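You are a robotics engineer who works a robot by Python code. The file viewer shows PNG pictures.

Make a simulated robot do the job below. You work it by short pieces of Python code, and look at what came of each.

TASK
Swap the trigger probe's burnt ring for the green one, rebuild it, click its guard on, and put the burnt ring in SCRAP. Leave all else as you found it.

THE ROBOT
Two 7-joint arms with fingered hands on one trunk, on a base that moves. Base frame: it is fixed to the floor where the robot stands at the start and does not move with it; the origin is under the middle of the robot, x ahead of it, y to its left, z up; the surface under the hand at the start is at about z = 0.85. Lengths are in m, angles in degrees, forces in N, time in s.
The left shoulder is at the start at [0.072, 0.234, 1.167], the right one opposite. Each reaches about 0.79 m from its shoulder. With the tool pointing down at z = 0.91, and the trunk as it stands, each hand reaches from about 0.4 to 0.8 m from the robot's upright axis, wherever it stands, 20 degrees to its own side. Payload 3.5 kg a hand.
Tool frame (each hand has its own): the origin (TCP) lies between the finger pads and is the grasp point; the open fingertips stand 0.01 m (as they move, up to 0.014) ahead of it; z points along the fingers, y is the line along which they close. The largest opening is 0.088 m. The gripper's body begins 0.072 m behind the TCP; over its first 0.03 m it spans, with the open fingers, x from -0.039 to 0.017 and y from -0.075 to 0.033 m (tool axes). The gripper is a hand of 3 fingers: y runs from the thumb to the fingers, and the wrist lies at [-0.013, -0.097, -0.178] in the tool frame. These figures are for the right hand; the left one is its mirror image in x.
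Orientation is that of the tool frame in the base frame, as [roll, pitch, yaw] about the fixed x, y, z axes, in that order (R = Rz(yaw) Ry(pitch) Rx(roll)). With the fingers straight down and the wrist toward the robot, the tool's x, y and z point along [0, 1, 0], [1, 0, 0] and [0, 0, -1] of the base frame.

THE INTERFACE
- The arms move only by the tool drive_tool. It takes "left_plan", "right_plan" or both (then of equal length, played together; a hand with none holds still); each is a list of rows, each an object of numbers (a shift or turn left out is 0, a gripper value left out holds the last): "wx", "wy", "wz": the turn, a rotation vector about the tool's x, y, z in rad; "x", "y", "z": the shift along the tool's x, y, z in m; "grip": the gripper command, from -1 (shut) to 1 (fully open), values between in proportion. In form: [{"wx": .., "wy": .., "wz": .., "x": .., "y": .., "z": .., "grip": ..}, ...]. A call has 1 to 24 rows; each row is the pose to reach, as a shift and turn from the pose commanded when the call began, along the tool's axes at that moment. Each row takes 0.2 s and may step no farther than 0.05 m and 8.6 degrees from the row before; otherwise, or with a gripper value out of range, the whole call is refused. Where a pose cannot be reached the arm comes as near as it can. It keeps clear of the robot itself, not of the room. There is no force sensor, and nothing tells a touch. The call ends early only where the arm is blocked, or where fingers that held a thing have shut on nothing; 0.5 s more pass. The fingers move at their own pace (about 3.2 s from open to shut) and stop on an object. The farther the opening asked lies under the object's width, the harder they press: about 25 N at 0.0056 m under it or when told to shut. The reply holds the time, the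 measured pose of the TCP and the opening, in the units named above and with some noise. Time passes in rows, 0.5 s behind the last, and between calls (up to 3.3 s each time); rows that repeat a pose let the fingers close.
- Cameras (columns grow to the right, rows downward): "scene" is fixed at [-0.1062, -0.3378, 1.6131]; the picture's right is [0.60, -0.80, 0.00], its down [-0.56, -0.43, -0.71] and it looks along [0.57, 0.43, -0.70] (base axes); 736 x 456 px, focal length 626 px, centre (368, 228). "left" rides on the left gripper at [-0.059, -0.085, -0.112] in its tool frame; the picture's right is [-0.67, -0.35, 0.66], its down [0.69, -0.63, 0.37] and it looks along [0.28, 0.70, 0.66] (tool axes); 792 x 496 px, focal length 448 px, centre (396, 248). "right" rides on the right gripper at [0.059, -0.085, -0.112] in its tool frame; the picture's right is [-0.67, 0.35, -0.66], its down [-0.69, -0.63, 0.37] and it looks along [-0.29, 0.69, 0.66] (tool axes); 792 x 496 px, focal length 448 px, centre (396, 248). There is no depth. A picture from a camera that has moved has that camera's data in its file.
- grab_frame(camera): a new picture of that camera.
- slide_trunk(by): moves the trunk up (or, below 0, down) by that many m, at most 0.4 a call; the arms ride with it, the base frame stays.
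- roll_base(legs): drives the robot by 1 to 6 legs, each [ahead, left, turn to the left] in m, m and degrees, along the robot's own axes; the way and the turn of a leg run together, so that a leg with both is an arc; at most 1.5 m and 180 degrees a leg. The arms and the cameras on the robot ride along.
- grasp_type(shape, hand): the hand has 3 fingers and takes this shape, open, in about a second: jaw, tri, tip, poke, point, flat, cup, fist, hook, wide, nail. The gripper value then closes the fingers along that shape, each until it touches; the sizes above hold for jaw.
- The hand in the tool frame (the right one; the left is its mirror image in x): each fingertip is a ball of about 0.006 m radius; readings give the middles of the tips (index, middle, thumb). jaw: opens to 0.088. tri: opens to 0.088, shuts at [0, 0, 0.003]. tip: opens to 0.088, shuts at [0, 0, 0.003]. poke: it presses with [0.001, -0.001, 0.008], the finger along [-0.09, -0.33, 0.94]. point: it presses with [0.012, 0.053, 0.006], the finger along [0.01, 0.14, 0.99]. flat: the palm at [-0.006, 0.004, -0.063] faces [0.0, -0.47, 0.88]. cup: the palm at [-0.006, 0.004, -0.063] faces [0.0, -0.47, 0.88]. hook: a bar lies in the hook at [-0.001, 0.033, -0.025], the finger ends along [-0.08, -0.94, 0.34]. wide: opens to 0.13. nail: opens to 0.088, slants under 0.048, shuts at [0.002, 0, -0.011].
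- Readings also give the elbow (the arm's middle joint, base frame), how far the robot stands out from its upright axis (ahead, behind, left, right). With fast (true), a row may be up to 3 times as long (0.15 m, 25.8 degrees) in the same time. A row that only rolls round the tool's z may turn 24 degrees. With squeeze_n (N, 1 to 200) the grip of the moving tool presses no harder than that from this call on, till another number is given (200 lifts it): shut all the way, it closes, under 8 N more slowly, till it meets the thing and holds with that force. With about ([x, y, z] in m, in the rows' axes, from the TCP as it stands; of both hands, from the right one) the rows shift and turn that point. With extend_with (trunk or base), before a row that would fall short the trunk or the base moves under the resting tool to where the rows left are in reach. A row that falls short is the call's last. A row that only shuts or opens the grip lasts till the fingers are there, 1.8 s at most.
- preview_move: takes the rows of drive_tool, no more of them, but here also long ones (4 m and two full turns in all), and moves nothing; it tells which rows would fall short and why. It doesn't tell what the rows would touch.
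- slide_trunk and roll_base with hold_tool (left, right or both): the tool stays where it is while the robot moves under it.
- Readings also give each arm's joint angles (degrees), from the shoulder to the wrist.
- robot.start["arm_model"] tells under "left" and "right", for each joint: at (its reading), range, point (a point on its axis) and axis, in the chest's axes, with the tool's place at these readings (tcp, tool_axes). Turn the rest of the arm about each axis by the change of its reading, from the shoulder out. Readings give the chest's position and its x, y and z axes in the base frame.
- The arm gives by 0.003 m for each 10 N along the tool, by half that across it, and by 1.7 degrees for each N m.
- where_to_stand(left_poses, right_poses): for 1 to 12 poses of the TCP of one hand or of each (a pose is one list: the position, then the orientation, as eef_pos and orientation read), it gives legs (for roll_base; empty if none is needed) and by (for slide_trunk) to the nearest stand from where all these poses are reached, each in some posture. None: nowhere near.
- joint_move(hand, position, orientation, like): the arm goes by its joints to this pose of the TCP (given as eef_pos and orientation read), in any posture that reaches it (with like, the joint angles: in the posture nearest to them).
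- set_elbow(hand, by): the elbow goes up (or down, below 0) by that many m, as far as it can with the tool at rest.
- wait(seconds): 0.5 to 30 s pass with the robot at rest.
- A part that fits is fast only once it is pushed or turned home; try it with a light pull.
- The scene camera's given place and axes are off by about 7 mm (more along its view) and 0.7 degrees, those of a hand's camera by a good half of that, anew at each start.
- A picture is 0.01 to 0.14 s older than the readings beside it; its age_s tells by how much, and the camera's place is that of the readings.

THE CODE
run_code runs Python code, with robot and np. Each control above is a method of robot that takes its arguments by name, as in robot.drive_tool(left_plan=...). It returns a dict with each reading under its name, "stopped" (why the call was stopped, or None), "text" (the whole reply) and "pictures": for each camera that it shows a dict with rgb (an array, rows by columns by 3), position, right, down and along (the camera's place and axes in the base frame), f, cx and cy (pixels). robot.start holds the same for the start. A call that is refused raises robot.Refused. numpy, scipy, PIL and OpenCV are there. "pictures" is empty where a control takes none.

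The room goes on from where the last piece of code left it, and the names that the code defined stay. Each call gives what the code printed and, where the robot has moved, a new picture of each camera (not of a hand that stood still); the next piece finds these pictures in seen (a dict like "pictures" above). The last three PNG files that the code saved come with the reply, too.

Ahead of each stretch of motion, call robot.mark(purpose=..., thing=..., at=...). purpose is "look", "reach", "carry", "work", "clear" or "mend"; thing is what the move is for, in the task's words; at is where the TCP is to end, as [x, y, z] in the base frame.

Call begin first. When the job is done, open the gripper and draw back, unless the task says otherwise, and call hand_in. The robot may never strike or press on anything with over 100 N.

Request:
begin()

```text
The code runs in /workdir/runs/start0.
clock: 0.0
left_eef_pos: [0.4325, 0.1261, 1.0831]
left_orientation: [-179.8, 0.1, 90.2]
left_gripper_width: 0.0874
left_shape: jaw
left_fingertips: [[-0.0054, 0.0492, 0.0024], [0.0093, 0.0498, 0.0034], [0.0, -0.0508, 0.0017]]
left_joint angles: [93.9, 65.1, -59.1, 131.8, 109.3, -114.9, 124.3]
left_elbow: [0.3006, 0.4232, 1.225]
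right_eef_pos: [0.4709, -0.2775, 1.1388]
right_orientation: [-179.9, -0.1, 90.0]
right_gripper_width: 0.0875
right_shape: jaw
right_fingertips: [[0.0048, 0.0487, 0.0022], [-0.0093, 0.0503, 0.0034], [-0.0003, -0.0499, 0.0012]]
right_joint angles: [82.8, 89.8, -45.7, 120.8, -127.1, 99.2, -156.5]
right_elbow: [0.1944, -0.5042, 1.2343]
trunk travel left (down, up): [-0.231, 0.224]
robot x, y, heading: [0.002, -0.0028, 0.1]
stands out: [0.534, 0.232, 0.486, 0.569]
chest position: [0.0141, 0.0001, 1.154]
chest axes: [[0.9907, 0.0001, -0.1358], [0.0, 1.0, 0.0005], [0.1358, -0.0005, 0.9907]]
at 0 s; pictures: scene, right, left
```

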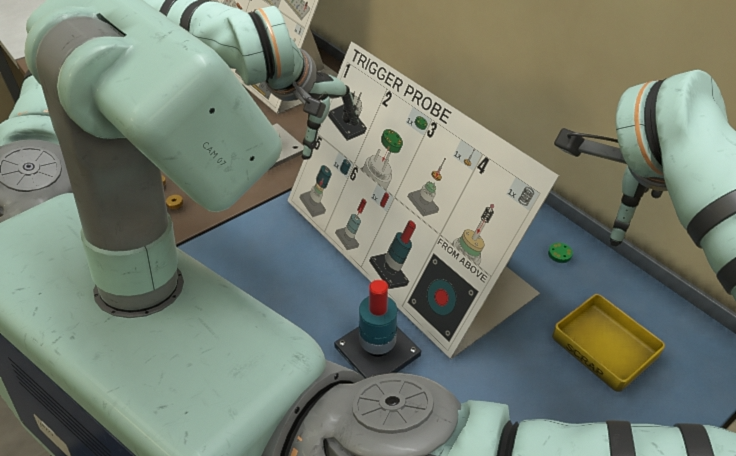

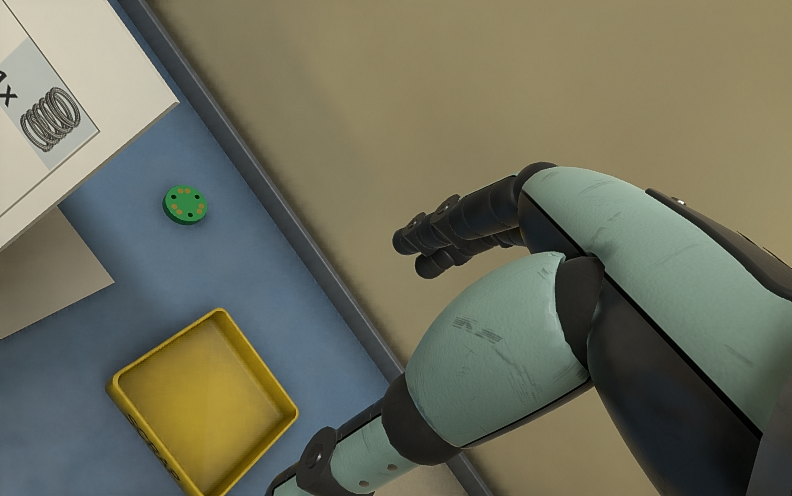

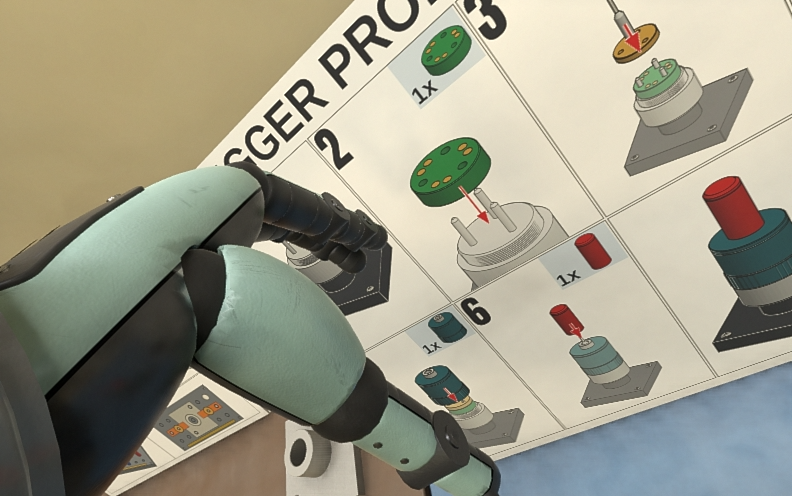

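```python
from PIL import Image
import cv2
print(robot.start.keys())
print(robot.start['arm_model'])
P=robot.start['pictures']
for k,v in P.items():
    print(k,{a:b for a,b in v.items() if a!='rgb'})
def crop(p,box,s,name):
    im=Image.fromarray(p['rgb'] if isinstance(p,dict) else p).crop(box)
    im=im.resize((int(im.width*s),int(im.height*s)),Image.LANCZOS); im.save(name)
crop(P['scene'],(280,30,570,380),3.5,'a.png')
crop(P['left'],(390,0,792,460),2.5,'b.png')
crop(P['scene'],(320,260,440,390),8,'c.png')
```

```text
dict_keys(['stopped', 'text', 'clock', 'left_eef_pos', 'left_orientation', 'left_gripper_width', 'left_shape', 'left_fingertips', 'left_joint angles', 'left_elbow', 'right_eef_pos', 'right_orientation', 'right_gripper_width', 'right_shape', 'right_fingertips', 'right_joint angles', 'right_elbow', 'trunk travel left (down, up)', 'robot x, y, heading', 'stands out', 'chest position', 'chest axes', 'pictures', 'arm_model'])
{'left': {'at': [93.93, 65.12, -59.08, 131.84, 109.28, -114.92, 124.33], 'range': [[-66.0, 170.0], [-23.0, 147.0], [-147.0, 147.0], [2.0, 144.0], [-164.0, 164.0], [-164.0, 164.0], [-172.0, 172.0]], 'point': [[0.0366, 0.1736, 0.0008], [0.0564, 0.2347, 0.0211], [0.1167, 0.2976, 0.0451], [0.2748, 0.4236, 0.1114], [0.3007, 0.3338, 0.1327], [0.3009, 0.1402, 0.1511], [0.3397, 0.1402, 0.1121]], 'axis': [[0.0008, -0.9555, -0.295], [-0.0713, -0.2943, 0.953], [-0.6677, -0.6957, -0.2648], [0.442, -0.0843, -0.8931], [-0.0008, 0.9955, -0.0943], [-0.86, 0.4874, -0.1514], [-0.7061, 0.0004, 0.7082]], 'slides': [False, False, False, False, False, False, False], 'tcp': [0.4213, 0.1274, -0.0117], 'tool_axes': [[-0.0008, 1.0, -0.0014], [0.9905, 0.001, 0.1377], [0.1377, -0.0013, -0.9905]]}, 'right': {'at': [82.81, 89.85, -45.68, 120.82, -127.13, 99.23, -156.47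], 'range': [[-66.0, 170.0], [-23.0, 147.0], [-147.0, 147.0], [2.0, 144.0], [-164.0, 164.0], [-164.0, 164.0], [-172.0, 172.0]], 'point': [[0.0365, -0.1724, 0.001], [0.0562, -0.2346, 0.0177], [0.0829, -0.318, 0.0401], [0.1671, -0.5015, 0.1073], [0.2319, -0.4453, 0.1504], [0.33, -0.2894, 0.2124], [0.3688, -0.2893, 0.1734]], 'axis': [[-0.0009, -0.9552, 0.296], [-0.1224, -0.2937, -0.948], [0.2949, -0.9228, 0.2478], [-0.5745, 0.0359, 0.8177], [0.5045, 0.8022, 0.3193], [0.1077, 0.7939, -0.5984], [0.7056, 0.0002, -0.7086]], 'slides': [False, False, False, False, False, False, False], 'tcp': [0.4503, -0.2766, 0.0496], 'tool_axes': [[-0.0003, 1.0, -0.0001], [0.9906, 0.0003, 0.1371], [0.1371, 0.0, -0.9906]]}}
scene {'position': array([-0.1062, -0.3378,  1.6131]), 'right': array([ 0.6043, -0.7967,  0.    ]), 'down': array([-0.5614, -0.4259, -0.7095]), 'along': array([ 0.5653,  0.4288, -0.7047]), 'f': 626.4, 'cx': 368.0, 'cy': 228.0, 'age_s': 0.077}
right {'position': array([ 0.3856, -0.2194,  1.2519]), 'right': array([ 0.3493, -0.67  ,  0.655 ]), 'down': array([-0.6304, -0.6852, -0.3647]), 'along': array([ 0.6932, -0.2856, -0.6618]), 'f': 448.5, 'cx': 396.0, 'cy': 248.0, 'age_s': 0.021}
left {'position': array([0.3468, 0.0673, 1.1945]), 'right': array([-0.3496, -0.6702, -0.6547]), 'down': array([-0.6301,  0.6854, -0.365 ]), 'along': array([ 0.6933,  0.2849, -0.6619]), 'f': 448.5, 'cx': 396.0, 'cy': 248.0, 'age_s': 0.03}
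at 0 s; pictures: a.png, b.png, c.png
```

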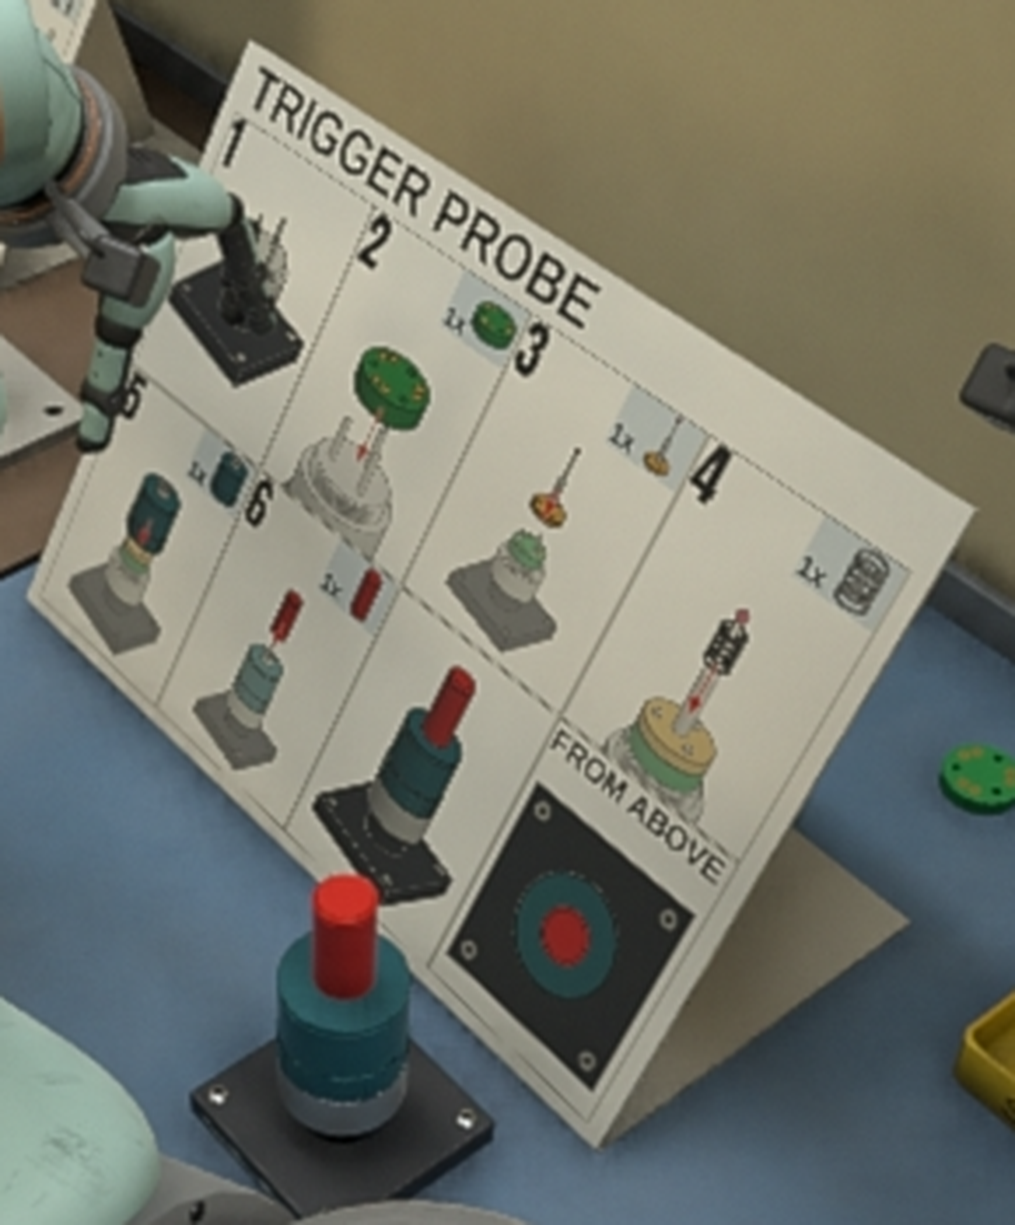

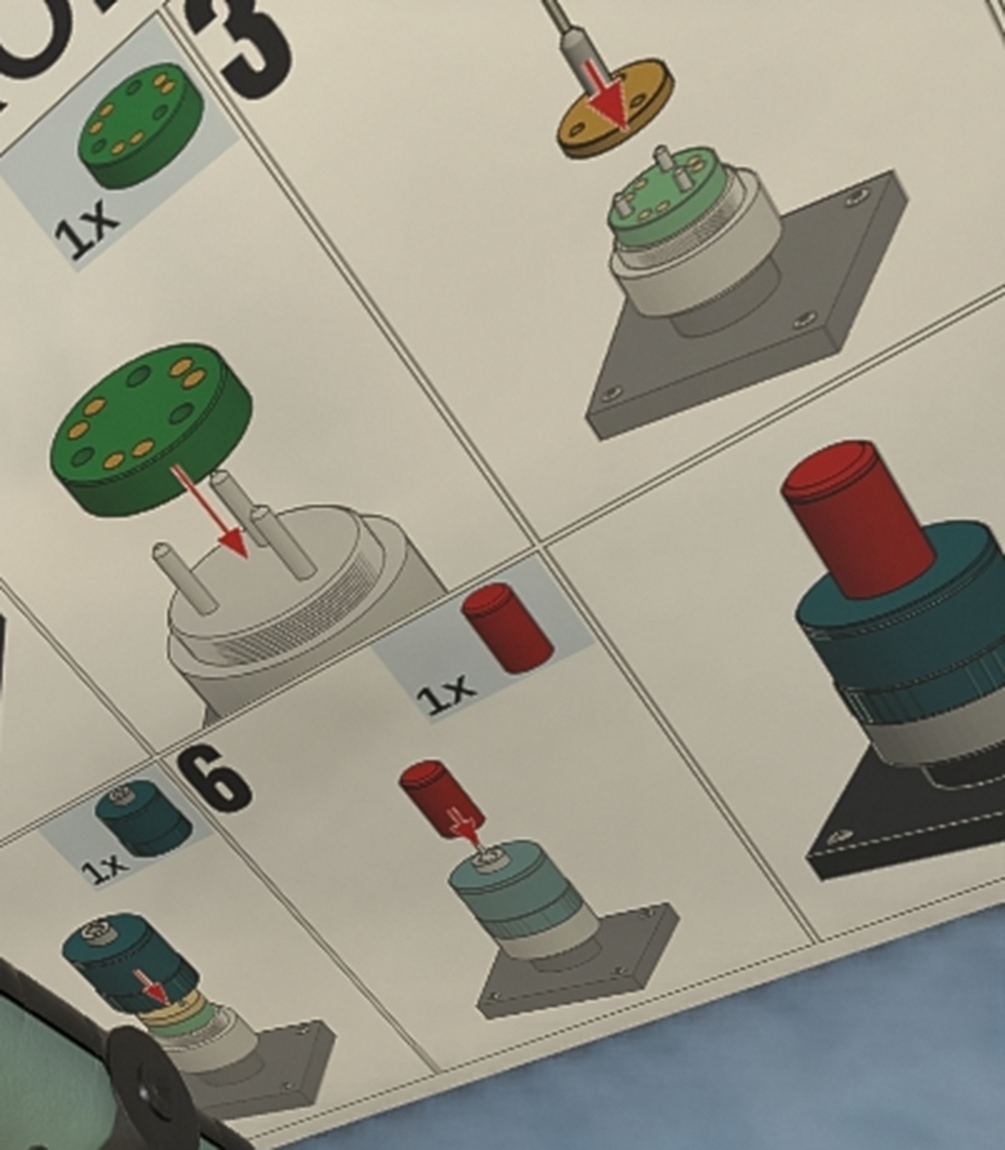

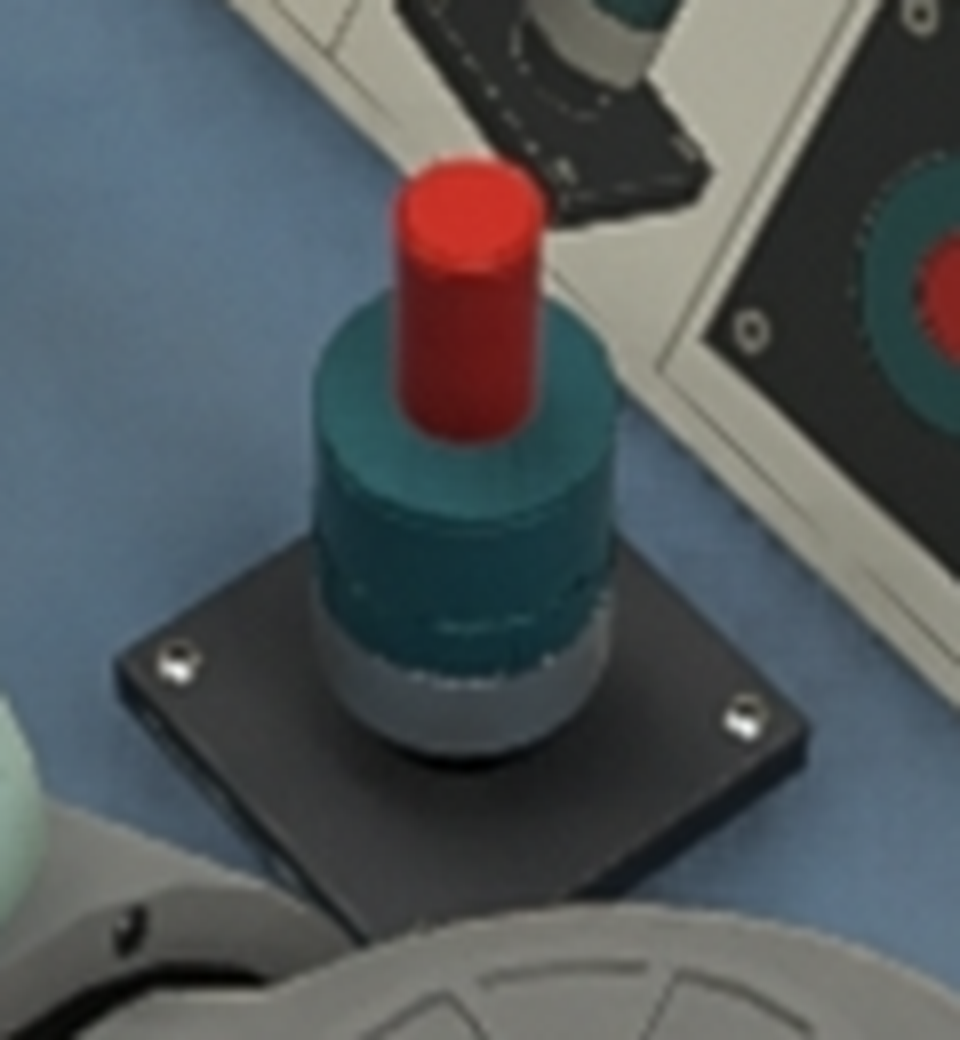

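```python
from scipy.spatial.transform import Rotation as Rot
def ray(p,u,v):
    d=np.array(p['along'])+np.array(p['right'])*(u-p['cx'])/p['f']+np.array(p['down'])*(v-p['cy'])/p['f']
    return np.array(p['position']),d/np.linalg.norm(d)
def onz(p,u,v,z):
    o,d=ray(p,u,v); return o+d*(z-o[2])/d[2]
def proj(p,X):
    X=np.array(X,float)-p['position']
    z=X@p['along']
    return np.stack([p['cx']+p['f']*(X@p['right'])/z,p['cy']+p['f']*(X@p['down'])/z],-1)
def tri(obs):
    A=np.zeros((3,3));b=np.zeros(3)
    for p,u,v in obs:
        o,d=ray(p,u,v);M=np.eye(3)-np.outer(d,d);A+=M;b+=M@o
    X=np.linalg.solve(A,b)
    return X,[np.round(proj(p,X)-[u,v],1) for p,u,v in obs]
def grab(cam,n=8):
    ims=[]
    for i in range(n):
        r=robot.grab_frame(camera=cam); p=r['pictures'][cam]; ims.append(p['rgb'].astype(float))
    p=dict(p); p['rgb']=np.clip(np.mean(ims,0)+.5,0,255).astype(np.uint8); 
    return p
np.set_printoptions(precision=4,suppress=True)
r=robot.grab_frame(camera='scene'); print(r['text'])
S0=grab('scene');R0=grab('right');L0=grab('left')
print(robot.grab_frame(camera='scene')['text'])
crop(S0,(520,220,680,400),6,'a.png')
crop(R0,(145,165,225,245),12,'b.png')
crop(S0,(320,260,440,390),8,'c.png')
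```

```text
taken
taken
at 0 s; pictures: a.png, b.png, c.png
```

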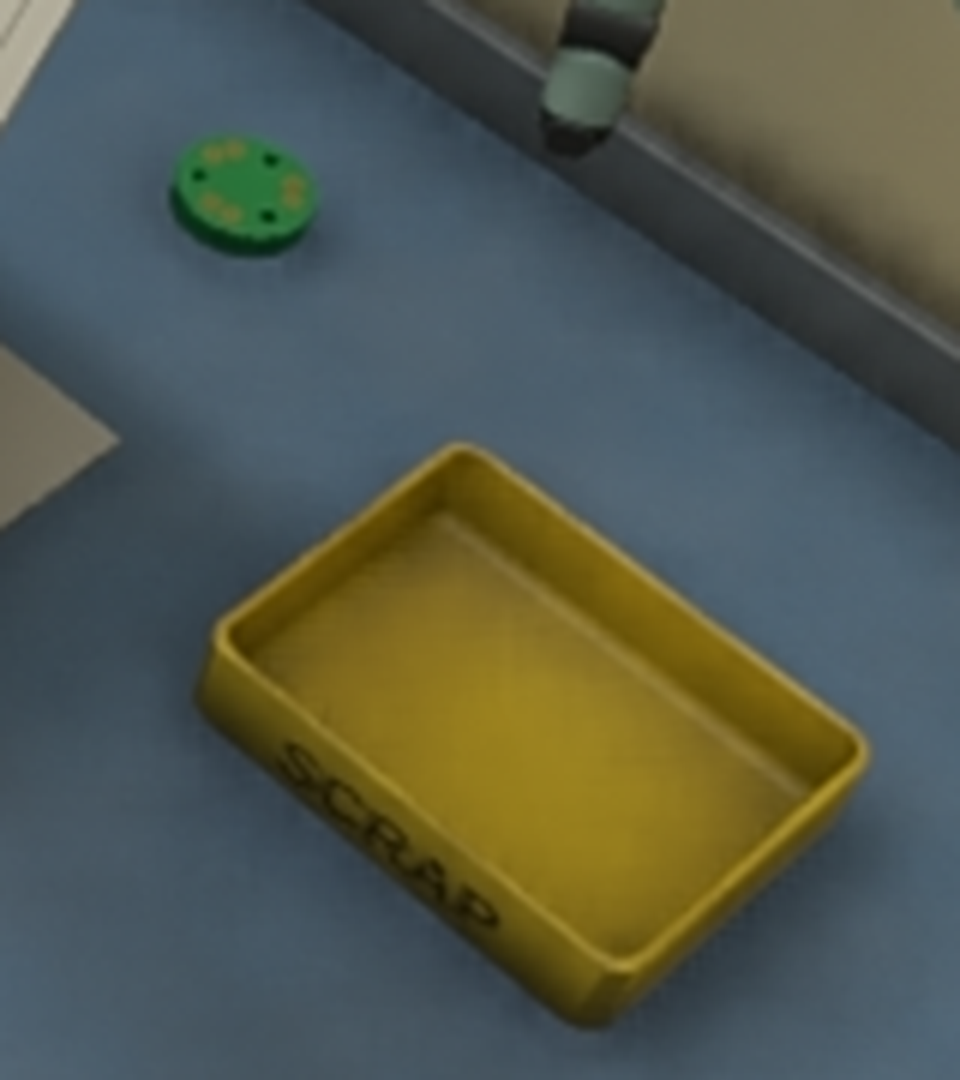

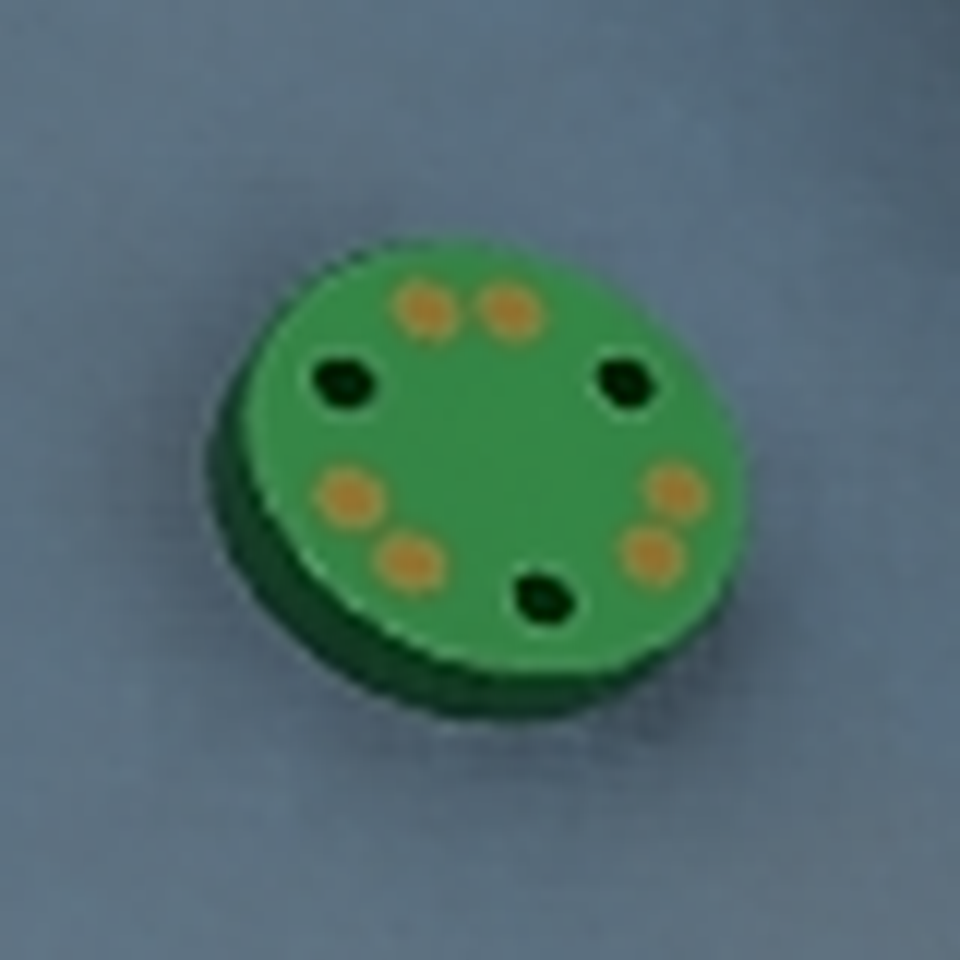

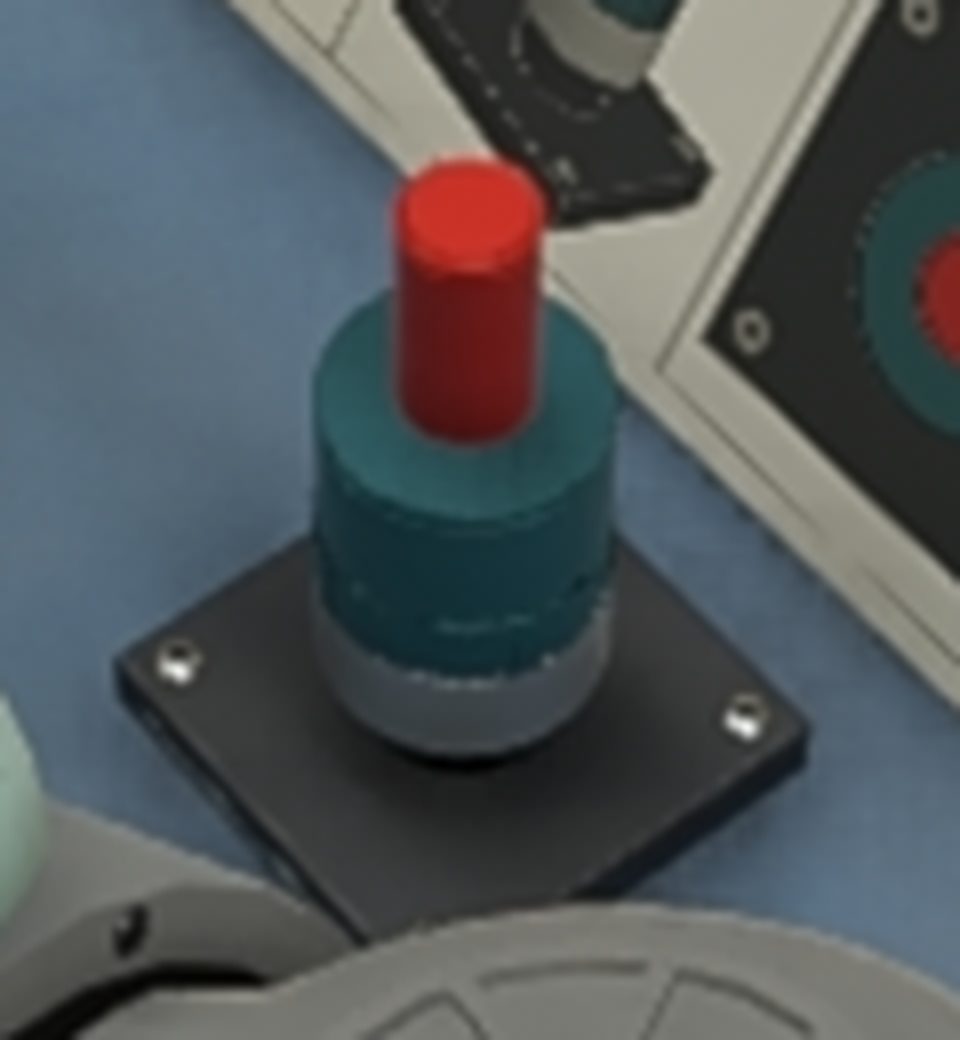

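```python
sh=[(520+199/6,220+175/6),(520+271/6,220+160/6),(520+267/6,220+216/6)]
rh=[(145+344/12,165+383/12),(145+626/12,165+383/12),(145+544/12,165+599/12)]
for a,b in zip(sh,rh):
    print(tri([(S0,*a),(R0,*b)]), onz(R0,*b,.86))
H=np.array([onz(R0,*b,.86) for b in rh]);print([np.linalg.norm(H[i]-H[i-1]) for i in range(3)])
print('edge',[np.linalg.norm(onz(R0,145+u/12,165+v/12,.86)-H.mean(0)) for u,v in [(243,420),(450,237),(748,490),(540,673)]])
print('board foot',tri([(S0,520+121/6,220+440/6),(R0,114.5,283)]))
print('board top right',tri([(S0,558,176),(R0,179,101)]))
print('bin',tri([(S0,520+462/6,220+445/6),(R0,220,309)]),tri([(S0,520+867/6,220+750/6),(R0,298,413)]),tri([(S0,520+217/6,220+632/6),(R0,113,378)]))
print('board bottom',onz(S0,451,357,.85),onz(S0,288,201,.85))
s1=onz(S0,320+178/8,260+661/8,.86);s2=onz(S0,320+745/8,260+715/8,.86);c=(s1+s2)/2
print(s1,s2,c, onz(S0,320+115/8,260+661/8,.86),onz(S0,320+810/8,260+728/8,.86))
for z in np.arange(.85,1.02,.01): print(round(z,2),(proj(S0,[c[0],c[1],z])-[320,260])*8)
d=(np.array([c[0],c[1],.94])-S0['position'])@S0['along'];print('cap dia',303/8*d/626.4,'guard',146/8*(d-.02)/626.4)
print('table left edge',onz(S0,180,245,.85),onz(S0,288,192,.85),'back',onz(S0,560,212,.85),onz(S0,730,330,.85),onz(S0,725,422,.85))
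```

```text
(array([ 0.6027, -0.1683,  0.9024]), [array([3.5, 0.7]), array([-6.4, -3.2])]) [ 0.6311 -0.1677  0.86  ]
(array([ 0.6143, -0.1813,  0.9074]), [array([3.1, 0.3]), array([-5.7, -2.3])]) [ 0.6482 -0.1809  0.86  ]
(array([ 0.5994, -0.1881,  0.9035]), [array([3.2, 0.4]), array([-6. , -2.3])]) [ 0.6284 -0.1892  0.86  ]
[np.float64(0.021579107076113723), np.float64(0.02159958556546647), np.float64(0.02140073654420373)]
edge [np.float64(0.019108228262536213), np.float64(0.018929227253718966), np.float64(0.018626561813325813), np.float64(0.018671876526387222)]
board foot (array([ 0.5266, -0.1873,  0.8825]), [array([3.3, 0.9]), array([-6.9, -2.9])])
board top right (array([ 0.4941, -0.1751,  1.1249]), [array([3.9, 2.2]), array([-12.5, -13.4])])
bin (array([ 0.548 , -0.2572,  0.9139]), [array([ 2.2, -0.2]), array([-4.1, -0.5])]) (array([ 0.5265, -0.3625,  0.9052]), [array([ 1.2, -0.4]), array([-2. ,  0.3])]) (array([ 0.4698, -0.2339,  0.9036]), [array([2.8, 0.4]), array([-6.3, -1.5])])
board bottom [ 0.3689 -0.1266  0.85  ] [0.4737 0.2836 0.85  ]
[0.2888 0.0084 0.86  ] [ 0.341  -0.0795  0.86  ] [ 0.3149 -0.0355  0.86  ] [0.282  0.0174 0.86  ] [ 0.3457 -0.0902  0.86  ]
0.85 [459.5908 719.7218]
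0.86 [460.1838 687.7985]
0.87 [460.7861 655.3704]
0.88 [461.3981 622.4255]
0.89 [462.0198 588.9512]
0.9 [462.6517 554.9348]
0.91 [463.2938 520.3628]
0.92 [463.9466 485.2218]
0.93 [464.6101 449.4973]
0.94 [465.2848 413.1749]
0.95 [465.9708 376.2394]
0.96 [466.6686 338.675 ]
0.97 [467.3783 300.4657]
0.98 [468.1003 261.5946]
0.99 [468.8349 222.0444]
1.0 [469.5825 181.7972]
1.01 [470.3434 140.8344]
1.02 [471.1179  99.1367]
cap dia 0.050910071292377575 guard 0.02394823067748239
table left edge [0.2824 0.354  0.85  ] [0.4919 0.3001 0.85  ] back [ 0.7439 -0.1205  0.85  ] [ 0.6596 -0.4317  0.85  ] [ 0.5012 -0.4675  0.85  ]
at 0 s; pictures: none, as the robot has not moved
```

```python
st=robot.start
def Rm(o): return Rot.from_euler('xyz',o,degrees=True).as_matrix()
for h in ['left','right']:
    R=Rm(st[h+'_orientation']);p=np.array(st[h+'_eef_pos'])
    for t in st[h+'_fingertips']:
        X=p+R@np.array(t); print(h,X,proj(S0,X),proj(L0 if h=='left' else R0,X))
pr=[0.315,-0.035]
for yaws in [(90,180),(60,120,180),(60,130,200),(30,120,210)]:
    rp=[[*pr,0.93,180,0,y] for y in yaws]+[[*pr,1.06,180,0,130],[0.636,-0.179,0.86,180,0,165],[0.53,-0.31,0.9,180,0,140]]
    lp=[[*pr,0.96,180,0,40],[*pr,1.06,180,0,40],[0.32,0.12,0.88,180,0,50]]
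    r=robot.where_to_stand(left_poses=lp,right_poses=rp);print(yaws,r['text'])
crop(S0,(280,60,380,170),8,'a.png')
crop(S0,(540,100,700,260),6,'b.png')
```

```text
left [0.4817 0.1209 1.0805] [360.9719 125.7984] [375.4183 231.6998]
left [0.4823 0.1356 1.0795] [353.2077 122.6097] [353.8088 256.0757]
left [0.3817 0.1259 1.0816] [312.9652 158.4516] [483.0502 478.4143]
right [ 0.5196 -0.2727  1.1365] [652.8613 192.2779] [412.8773 233.716 ]
right [ 0.5212 -0.2868  1.1353] [665.2817 197.3139] [434.0198 255.5971]
right [ 0.421  -0.2778  1.1377] [625.4738 243.0064] [306.4612 475.9043]
(90, 180) legs: [[-0.075, -0.15, 0.0], [0.0, 0.0, 30.0]]
by: -0.1
(60, 120, 180) legs: [[-0.075, -0.075, 0.0], [0.0, 0.0, 15.0]]
by: -0.1
(60, 130, 200) legs: [[-0.075, -0.075, 0.0], [0.0, 0.0, 15.0]]
by: -0.1
(30, 120, 210) legs: [[-0.075, -0.075, 0.0], [0.0, 0.0, 15.0]]
by: -0.1
at 0 s; pictures: scene, a.png, b.png
```

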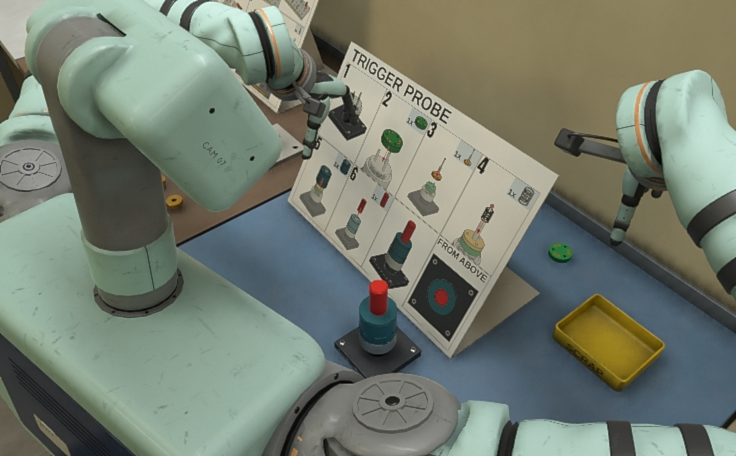

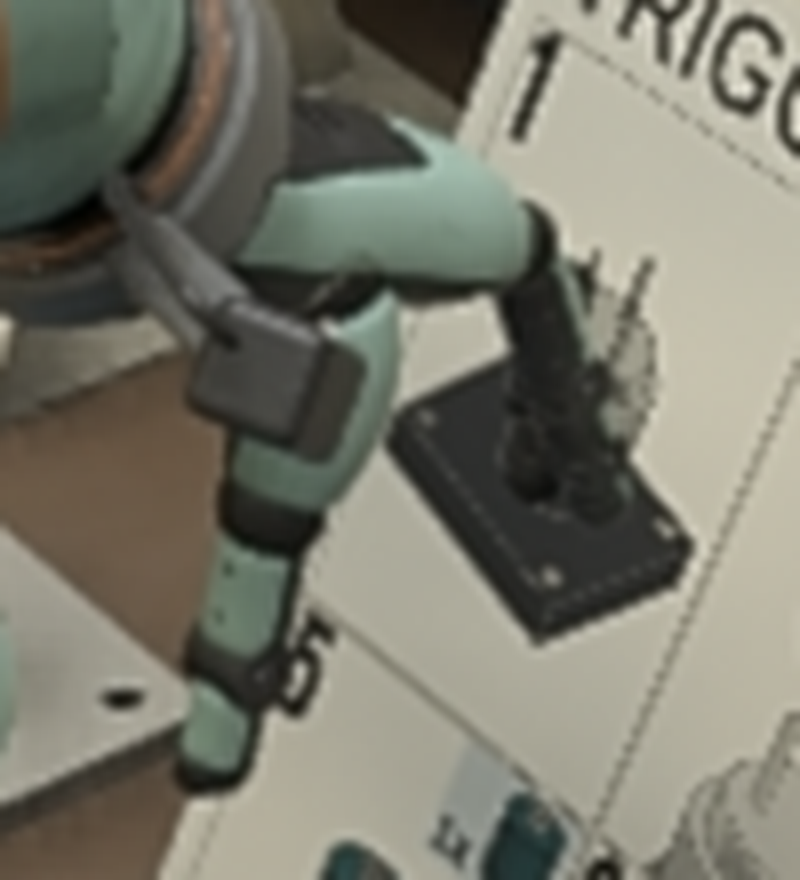

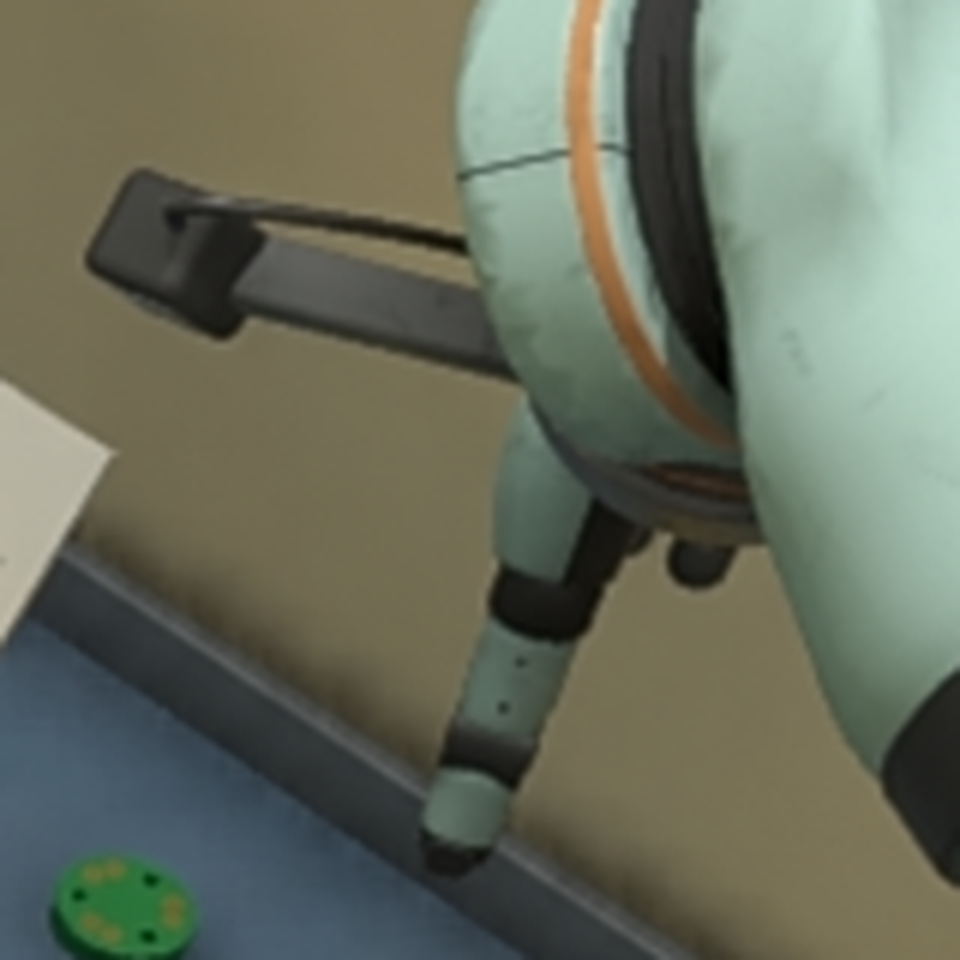

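```python
from scipy.optimize import least_squares
def adj(p,d):
    # d: shift(3) and rotvec(3) in camera axes
    C=np.array([p['right'],p['down'],p['along']]).T
    U,_,Vt=np.linalg.svd(C);C=U@Vt
    C2=C@Rot.from_rotvec(d[3:6]).as_matrix()
    q=dict(p);q['position']=np.array(p['position'])+C@d[:3];q['right'],q['down'],q['along']=C2.T
    return q
known=[([0.4817,0.1209,1.0805],(354.5,121.9)),([0.4823,0.1356,1.0795],(346.5,118.8)),([0.3817,0.1259,1.0816],(306.5,155.2)),([0.421,-0.2778,1.1377],(615.8,240.5)),([0.5212,-0.2868,1.1353],(656,193))]
pairs=[(a,b) for a,b in zip(sh,rh)]+[((520+121/6,220+440/6),(114.5,283)),((540+117/6,100+453/6),(179.5,101.5))]
def res(x):
    S=adj(S0,x[:6]);Rr=adj(R0,x[6:12]);o=[]
    for X,uv in known:o+=list((proj(S,X)-uv)/0.8)
    for i,(a,b) in enumerate(pairs):
        X=x[12+3*i:15+3*i];o+=list((proj(S,X)-a)/.4)+list((proj(Rr,X)-b)/.4)
    o+=list(x[:3]/[.005,.005,.01])+list(x[3:6]/.008)+list(x[6:9]/[.003,.003,.005])+list(x[9:12]/.005)
    o.append((x[12+9+2]-.85)/.01)
    return o
x0=np.r_[np.zeros(12),np.concatenate([tri([(S0,*a),(R0,*b)])[0] for a,b in pairs])]
s=least_squares(res,x0);print(s.x[:12],s.x[12:].reshape(-1,3),np.round(s.fun,1))
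dS=s.x[:6];dR=s.x[6:12];S=adj(S0,dS)
s1=onz(S,320+178/8,260+661/8,.86);s2=onz(S,320+745/8,260+715/8,.86);c=(s1+s2)/2;print(s1,s2,c)
for z in [.897,.946,.992]: print(z,(proj(S,[c[0],c[1],z])-[320,260])*8)
print('board bottom',onz(S,451,357,.85),onz(S,288,201,.85))
AM=st['arm_model']
def fk(h,q,full=False):
    m=AM[h];R=np.eye(3);t=np.zeros(3);pts=[];axs=[]
    for i in range(7):
        a=np.array(m['axis'][i]);a=a/np.linalg.norm(a);p=np.array(m['point'][i])
        pts.append(R@p+t);axs.append(R@a)
        th=np.radians(q[i]-m['at'][i]);K=np.array([[0,-a[2],a[1]],[a[2],0,-a[0]],[-a[1],a[0],0]])
        Ri=np.eye(3)+np.sin(th)*K+(1-np.cos(th))*K@K
        t=R@(p-Ri@p)+t;R=R@Ri
    T=np.array(m['tool_axes']).T
    return (R@np.array(m['tcp'])+t,R@T,np.array(pts),np.array(axs))
print(fk('right',AM['right']['at'])[:2])
import inspect
print([m for m in dir(robot) if not m.startswith('_')])
```

```text
[ 0.0043 -0.0029 -0.0034 -0.0094  0.0055  0.0015  0.0015 -0.0018  0.0029
  0.0024  0.0019  0.0005] [[ 0.6279 -0.1698  0.8731]
 [ 0.6444 -0.1827  0.8733]
 [ 0.6259 -0.1905  0.8722]
 [ 0.5409 -0.1911  0.862 ]
 [ 0.4996 -0.1805  1.1226]] [-0.2  0.4  0.2  0.2 -0.2 -0.3  0.3 -1.4  0.   0.9  0.3  0.1 -0.2 -0.1
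 -0.3 -0.   0.1  0.1  0.2  0.  -0.1 -0.  -0.3  0.1  0.1  0.  -0.  -0.
  0.   0.   0.9 -0.6 -0.3 -1.2  0.7  0.2  0.5 -0.6  0.6  0.5  0.4  0.1
  1.2]
[ 0.2882 -0.0034  0.86  ] [ 0.3401 -0.0914  0.86  ] [ 0.3142 -0.0474  0.86  ]
0.897 [463.1925 566.8678]
0.946 [467.3292 394.8873]
0.992 [471.5389 219.8681]
board bottom [ 0.3679 -0.1386  0.85  ] [0.4719 0.268  0.85  ]
(array([ 0.4503, -0.2766,  0.0496]), array([[-0.0003,  0.9906,  0.1371],
       [ 1.    ,  0.0003,  0.    ],
       [-0.0001,  0.1371, -0.9906]]))
['Refused', 'start']
at 0 s; pictures: none, as the robot has not moved
```

```python
def ik(h,q0,pw,Rw,cp,CA,w=1e-3):
    pc=CA@(np.array(pw)-cp);Rc=CA@Rw
    rg=np.array(AM[h]['range']);q=np.array(q0,float)
    for it in range(60):
        p,R,pts,ax=fk(h,q)
        e=np.r_[pc-p,0.2*Rot.from_matrix(Rc@R.T).as_rotvec()]
        J=np.vstack([np.cross(ax,p-pts).T,0.2*ax.T])
        Ji=J.T@np.linalg.inv(J@J.T+1e-5*np.eye(6))
        u=(q-rg.mean(1))/((rg[:,1]-rg[:,0])/2)
        g=-0.08*u**7 if it<25 else 0*u
        dq=Ji@e+(np.eye(7)-Ji@J)@g
        n=np.abs(dq).max()
        if n>.15:dq*=.15/n
        q=np.clip(q+np.degrees(dq),rg[:,0],rg[:,1])
        if it>25 and np.linalg.norm(e)<1e-4:break
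    return q,np.linalg.norm(e),cp+pts@CA
CA0=np.array(st['chest axes']);cp0=np.array(st['chest position'])
def track(h,q,wps,cp,CA,n=8):
    out=[]
    p,R,_,_=fk(h,q);p=cp+CA.T@p;y=Rot.from_matrix(CA.T@R).as_euler('xyz',degrees=True)[2]
    for w in wps:
        for t in np.linspace(0,1,n+1)[1:]:
            q,e,pts=ik(h,q,p+(np.array(w[:3])-p)*t,Rm([180,0,y+(w[3]-y)*t]),cp,CA)
        p=np.array(w[:3]);y=w[3];out.append((q,e,pts))
    return out
pr=[.314,-.047]
for dx,dy,dz in [(-.12,0,0),(-.16,-.03,0),(-.16,-.03,-.08)]:
    cp=cp0+[dx,dy,dz];print(dx,dy,dz)
    o=track('right',AM['right']['at'],[[*pr,1.08,130],[*pr,.93,130]],cp,CA0);q1=o[-1][0]
    for ys in [range(130,251,20),range(110,29,-20)]:
        oo=track('right',q1,[[*pr,.93,y] for y in ys],cp,CA0,n=2)
        for y,(q,e,pts) in zip(ys,oo):print('  ',y,np.round(q),round(e,4),pts[3])
    o=track('right',q1,[[.4,-.3,1.0,150],[.63,-.18,.865,165]],cp,CA0);print('ring',np.round(o[-1][0]),o[-1][1],o[-1][2][3])
    o=track('left',AM['left']['at'],[[*pr,1.08,50],[*pr,.95,50]],cp,CA0);print('left',np.round(o[-1][0]),o[-1][1],o[-1][2][3])
```

```text
-0.12 0 0
   130 [ 104.   55. -102.  125. -144.   51. -120.] 0.0 [ 0.2122 -0.373   1.2372]
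   150 [ 112.   55. -113.  120. -122.   27. -141.] 0.0 [ 0.2066 -0.3655  1.2677]
   170 [  97.   57.  -95.  112.  -90.   38. -172.] 0.1046 [ 0.2079 -0.3903  1.2107]
   190 [  81.   50.  -71.   99.  -89.   66. -172.] 0.2439 [ 0.2175 -0.3772  1.136 ]
   210 [  81.   39.  -68.   81.  -90.   86. -172.] 0.358 [ 0.2364 -0.3277  1.1182]
   230 [  87.   26.  -75.   58.  -91.  103. -172.] 0.4783 [ 0.2518 -0.2543  1.1254]
   250 [ 89.  36. -79.  79. -89. 108.  43.] 0.0 [ 0.247  -0.3017  1.1492]
   110 [ 108.   50. -105.  127. -152.   69. -100.] 0.0 [ 0.2235 -0.3425  1.2486]
   90 [ 117.   41. -112.  125. -148.   78.  -80.] 0.0 [ 0.2292 -0.2886  1.281 ]
   70 [ 122.   33. -115.  120. -137.   84.  -66.] 0.0 [ 0.2276 -0.2403  1.2988]
   50 [ 123.   27. -114.  113. -126.   92.  -58.] 0.0 [ 0.2277 -0.2105  1.2972]
   30 [ 122.   24. -113.  104. -117.  100.  -53.] 0.0 [ 0.2306 -0.1935  1.2862]
ring [  86.   27.  -72.    6.  -67.   88. -172.] 0.4454668129472888 [ 0.2471 -0.2859  1.1197]
left [ 86.  37. -73. 115.  75. -82.  85.] 1.9867442799223716e-10 [0.2436 0.3122 1.1348]
-0.16 -0.03 0
   130 [ 108.   48. -106.  114. -136.   44. -121.] 0.0 [ 0.1875 -0.3613  1.2499]
   150 [ 116.   46. -118.  108. -106.   19. -148.] 0.0 [ 0.1821 -0.3467  1.2802]
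   170 [  92.   49.  -86.   99.  -90.   46. -172.] 0.1321 [ 0.1875 -0.3895  1.1811]
   190 [  83.   40.  -70.   83.  -89.   71. -172.] 0.2696 [ 0.1969 -0.3603  1.1279]
   210 [  86.   27.  -69.   58.  -90.   92. -172.] 0.4008 [ 0.2106 -0.2924  1.1214]
   230 [  92.   10.  -80.   18.  -85.  118. -171.] 0.5939 [ 0.1984 -0.1765  1.118 ]
   250 [ 100.   -3. -147.    2. -109.  164.  -75.] 0.2143 [ 0.1861 -0.1423  1.121 ]
   110 [ 111.   43. -107.  115. -145.   61. -101.] 0.0 [ 0.1935 -0.3353  1.2569]
   90 [ 117.   35. -112.  113. -141.   72.  -84.] 0.0 [ 0.1945 -0.2896  1.2787]
   70 [ 121.   28. -114.  108. -132.   81.  -73.] 0.0 [ 0.1917 -0.2473  1.2888]
   50 [ 122.   23. -114.  100. -123.   90.  -66.] 0.0 [ 0.1907 -0.2179  1.2838]
   30 [ 121.   18. -113.   90. -116.  100.  -61.] 0.0 [ 0.1916 -0.1976  1.2708]
ring [  87.   26.  -72.    8.  -64.   86. -172.] 0.4473832517983635 [ 0.209  -0.3075  1.1232]
left [ 81.  41. -68. 110.  77. -79.  73.] 8.102434665533402e-11 [0.1942 0.3072 1.1219]
-0.16 -0.03 -0.08
   130 [ 120.   52. -106.  115. -118.   44. -131.] 0.0 [ 0.1627 -0.366   1.2273]
   150 [ 116.   54. -104.  110.  -93.   36. -169.] 0.0 [ 0.1638 -0.3797  1.2129]
   170 [  95.   52.  -77.  100.  -89.   59. -172.] 0.1394 [ 0.1821 -0.3956  1.1265]
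   190 [  89.   42.  -65.   84.  -89.   80. -172.] 0.264 [ 0.199  -0.3616  1.0847]
   210 [  92.   30.  -66.   61.  -90.   99. -172.] 0.3905 [ 0.2133 -0.2981  1.0826]
   230 [  99.   12.  -81.   19.  -87.  126. -172.] 0.5967 [ 0.2015 -0.1726  1.0795]
   250 [ 123.  -20. -142.   14. -127.  160. -161.] 0.506 [ 0.1189 -0.0407  1.0945]
   110 [ 122.   48. -106.  116. -129.   60. -109.] 0.0 [ 0.1677 -0.3433  1.2338]
   90 [ 125.   41. -107.  114. -130.   74.  -94.] 0.0 [ 0.1702 -0.3075  1.2454]
   70 [ 128.   35. -108.  109. -125.   86.  -83.] 0.0 [ 0.1706 -0.2698  1.2518]
   50 [ 129.   29. -109.  101. -119.   97.  -76.] 0.0 [ 0.1714 -0.2374  1.249 ]
   30 [ 129.   23. -109.   92. -113.  107.  -70.] 0.0 [ 0.173  -0.2113  1.2398]
ring [  92.   30.  -78.   12.  -56.   85. -170.] 0.4468442687202769 [ 0.2148 -0.2762  1.0739]
left [ 92.  44. -66. 110.  90. -82.  73.] 7.235122014340151e-11 [0.1974 0.3066 1.1008]
at 0 s; pictures: none, as the robot has not moved
```

```python
rng=np.random.default_rng(0)
def margin(h,q):
    rg=np.array(AM[h]['range']);return np.minimum(q-rg[:,0],rg[:,1]-q).min()
def sols(h,p,R,cp,CA,n=30):
    rg=np.array(AM[h]['range']);o=[]
    for i in range(n):
        q0=rng.uniform(rg[:,0],rg[:,1]);q0[:4]=[rng.uniform(20,100),rng.uniform(20,70),rng.uniform(-80,0),100]
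        q,e,pts=ik(h,q0,p,R,cp,CA)
        if e<1e-3:o.append((q,pts))
    return o
cp=cp0+[-.14,-.05,0]
for p,y in [([.63,-.18,.865],165),([*pr,.93],130),([*pr,.93],180)]:
    print(p,y)
    for q,pts in sorted(sols('right',p,Rm([180,0,y]),cp,CA0,24),key=lambda a:a[0][4]):print('  ',np.round(q),round(margin('right',q)),pts[3])
```

```text
[0.63, -0.18, 0.865] 165
[0.314, -0.047, 0.93] 130
   [ 137.   27. -138.  115. -164.   21.  -52.] 0 [ 0.1752 -0.2498  1.353 ]
   [ 137.   27. -138.  115. -164.   21.  -52.] 0 [ 0.1752 -0.2498  1.353 ]
   [  76.   43.  -67.  116. -153.   80. -151.] 11 [ 0.2034 -0.4028  1.1002]
   [  91.   46.  -84.  116. -145.   66. -136.] 19 [ 0.2131 -0.3972  1.1709]
   [ 142.   20. -145.  115.    2.  -19.  169.] 2 [ 0.1584 -0.211   1.3648]
   [ 141.   21. -144.  115.    5.  -19.  165.] 3 [ 0.1609 -0.2165  1.3636]
   [  34.  -23.   -6.  114.   45. -134.   27.] 0 [ 0.042  -0.1518  0.91  ]
   [  40.    2.  -21.  114.   65. -129.   51.] 25 [ 0.0992 -0.2619  0.9076]
   [  44.   11.  -28.  114.   69. -122.   57.] 30 [ 0.1222 -0.3011  0.9244]
   [  47.   15.  -31.  114.   70. -119.   59.] 30 [ 0.1334 -0.3193  0.9364]
   [ 92.  46. -86. 116.  71. -65.  81.] 28 [ 0.2134 -0.3962  1.1752]
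   [ 89.  46. -83. 116.  71. -67.  80.] 28 [ 0.2127 -0.3983  1.1652]
   [ 83.  45. -75. 116.  72. -73.  77.] 28 [ 0.2091 -0.4025  1.1335]
   [  56.   29.  -44.  115.   73. -104.   66.] 29 [ 0.1686 -0.3701  0.9927]
   [  58.   31.  -46.  115.   73. -101.   67.] 29 [ 0.1735 -0.3762  1.0034]
   [ 34. -23.  -6. 114. 125. 134. 107.] 0 [ 0.042  -0.1519  0.91  ]
   [ 38.  -5. -17. 114. 144. 132. 129.] 18 [ 0.0834 -0.2334  0.9017]
   [ 143.   18. -147.  114.  164.   20.  -11.] 0 [ 0.1527 -0.1988  1.3669]
   [ 143.   18. -147.  114.  164.   20.  -11.] 0 [ 0.1527 -0.1988  1.3669]
[0.314, -0.047, 0.93] 180
   [ 125.   35. -132.   99. -164.  -23.  -83.] 0 [ 0.2016 -0.3058  1.3095]
   [ 125.   35. -132.   99. -164.  -23.  -83.] 0 [ 0.2016 -0.3057  1.3096]
   [ 126.   35. -133.   99. -160.  -24.  -86.] 4 [ 0.2005 -0.3011  1.3125]
   [ 127.   33. -135.   99. -152.  -24.  -92.] 12 [ 0.1984 -0.2923  1.3177]
   [  63.   33.  -45.   99. -126.   89.  129.] 38 [ 0.1863 -0.3822  1.0299]
   [  78.   44.  -67.  100. -103.   65.  139.] 33 [ 0.2052 -0.4043  1.1119]
   [ 106.   45. -105.  100.  -62.   34.  133.] 39 [ 0.2133 -0.3743  1.2367]
   [ 120.   39. -124.   99.  -19.   23.  104.] 23 [ 0.2067 -0.3292  1.2916]
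   [ 122.   38. -128.   99.   -9.   23.   96.] 19 [ 0.2047 -0.3197  1.2995]
   [ 132.   27. -143.   99.   36.   29.   58.] 4 [ 0.1899 -0.2606  1.3319]
   [  55.   23.  -31.   99.  104. -107.    6.] 45 [ 0.1671 -0.3462  0.9805]
   [ 58.  27. -37.  99. 105. -99.   4.] 45 [ 0.1753 -0.3626  0.999 ]
   [ 71.  40. -57.  99. 109. -75.  -2.] 45 [ 0.1984 -0.399   1.0759]
   [ 75.  42. -63. 100. 111. -69.  -5.] 44 [ 0.2029 -0.403   1.0985]
   [ 76.  43. -65. 100. 111. -67.  -5.] 44 [ 0.2038 -0.4036  1.1038]
   [ 77.  43. -65. 100. 112. -67.  -5.] 44 [ 0.2042 -0.4038  1.1062]
   [ 77.  43. -66. 100. 112. -66.  -5.] 44 [ 0.2043 -0.4039  1.1066]
   [ 46.  -6.  -4.  98. 157. 151.  71.] 7 [ 0.1167 -0.2236  0.9284]
   [ 118.   41. -121.  100.  164.  -24.  -56.] 0 [ 0.2085 -0.3388  1.2826]
   [ 47.  -3.  -7.  98. 164. 146.  77.] 0 [ 0.1213 -0.2361  0.9291]
at 0 s; pictures: none, as the robot has not moved
```

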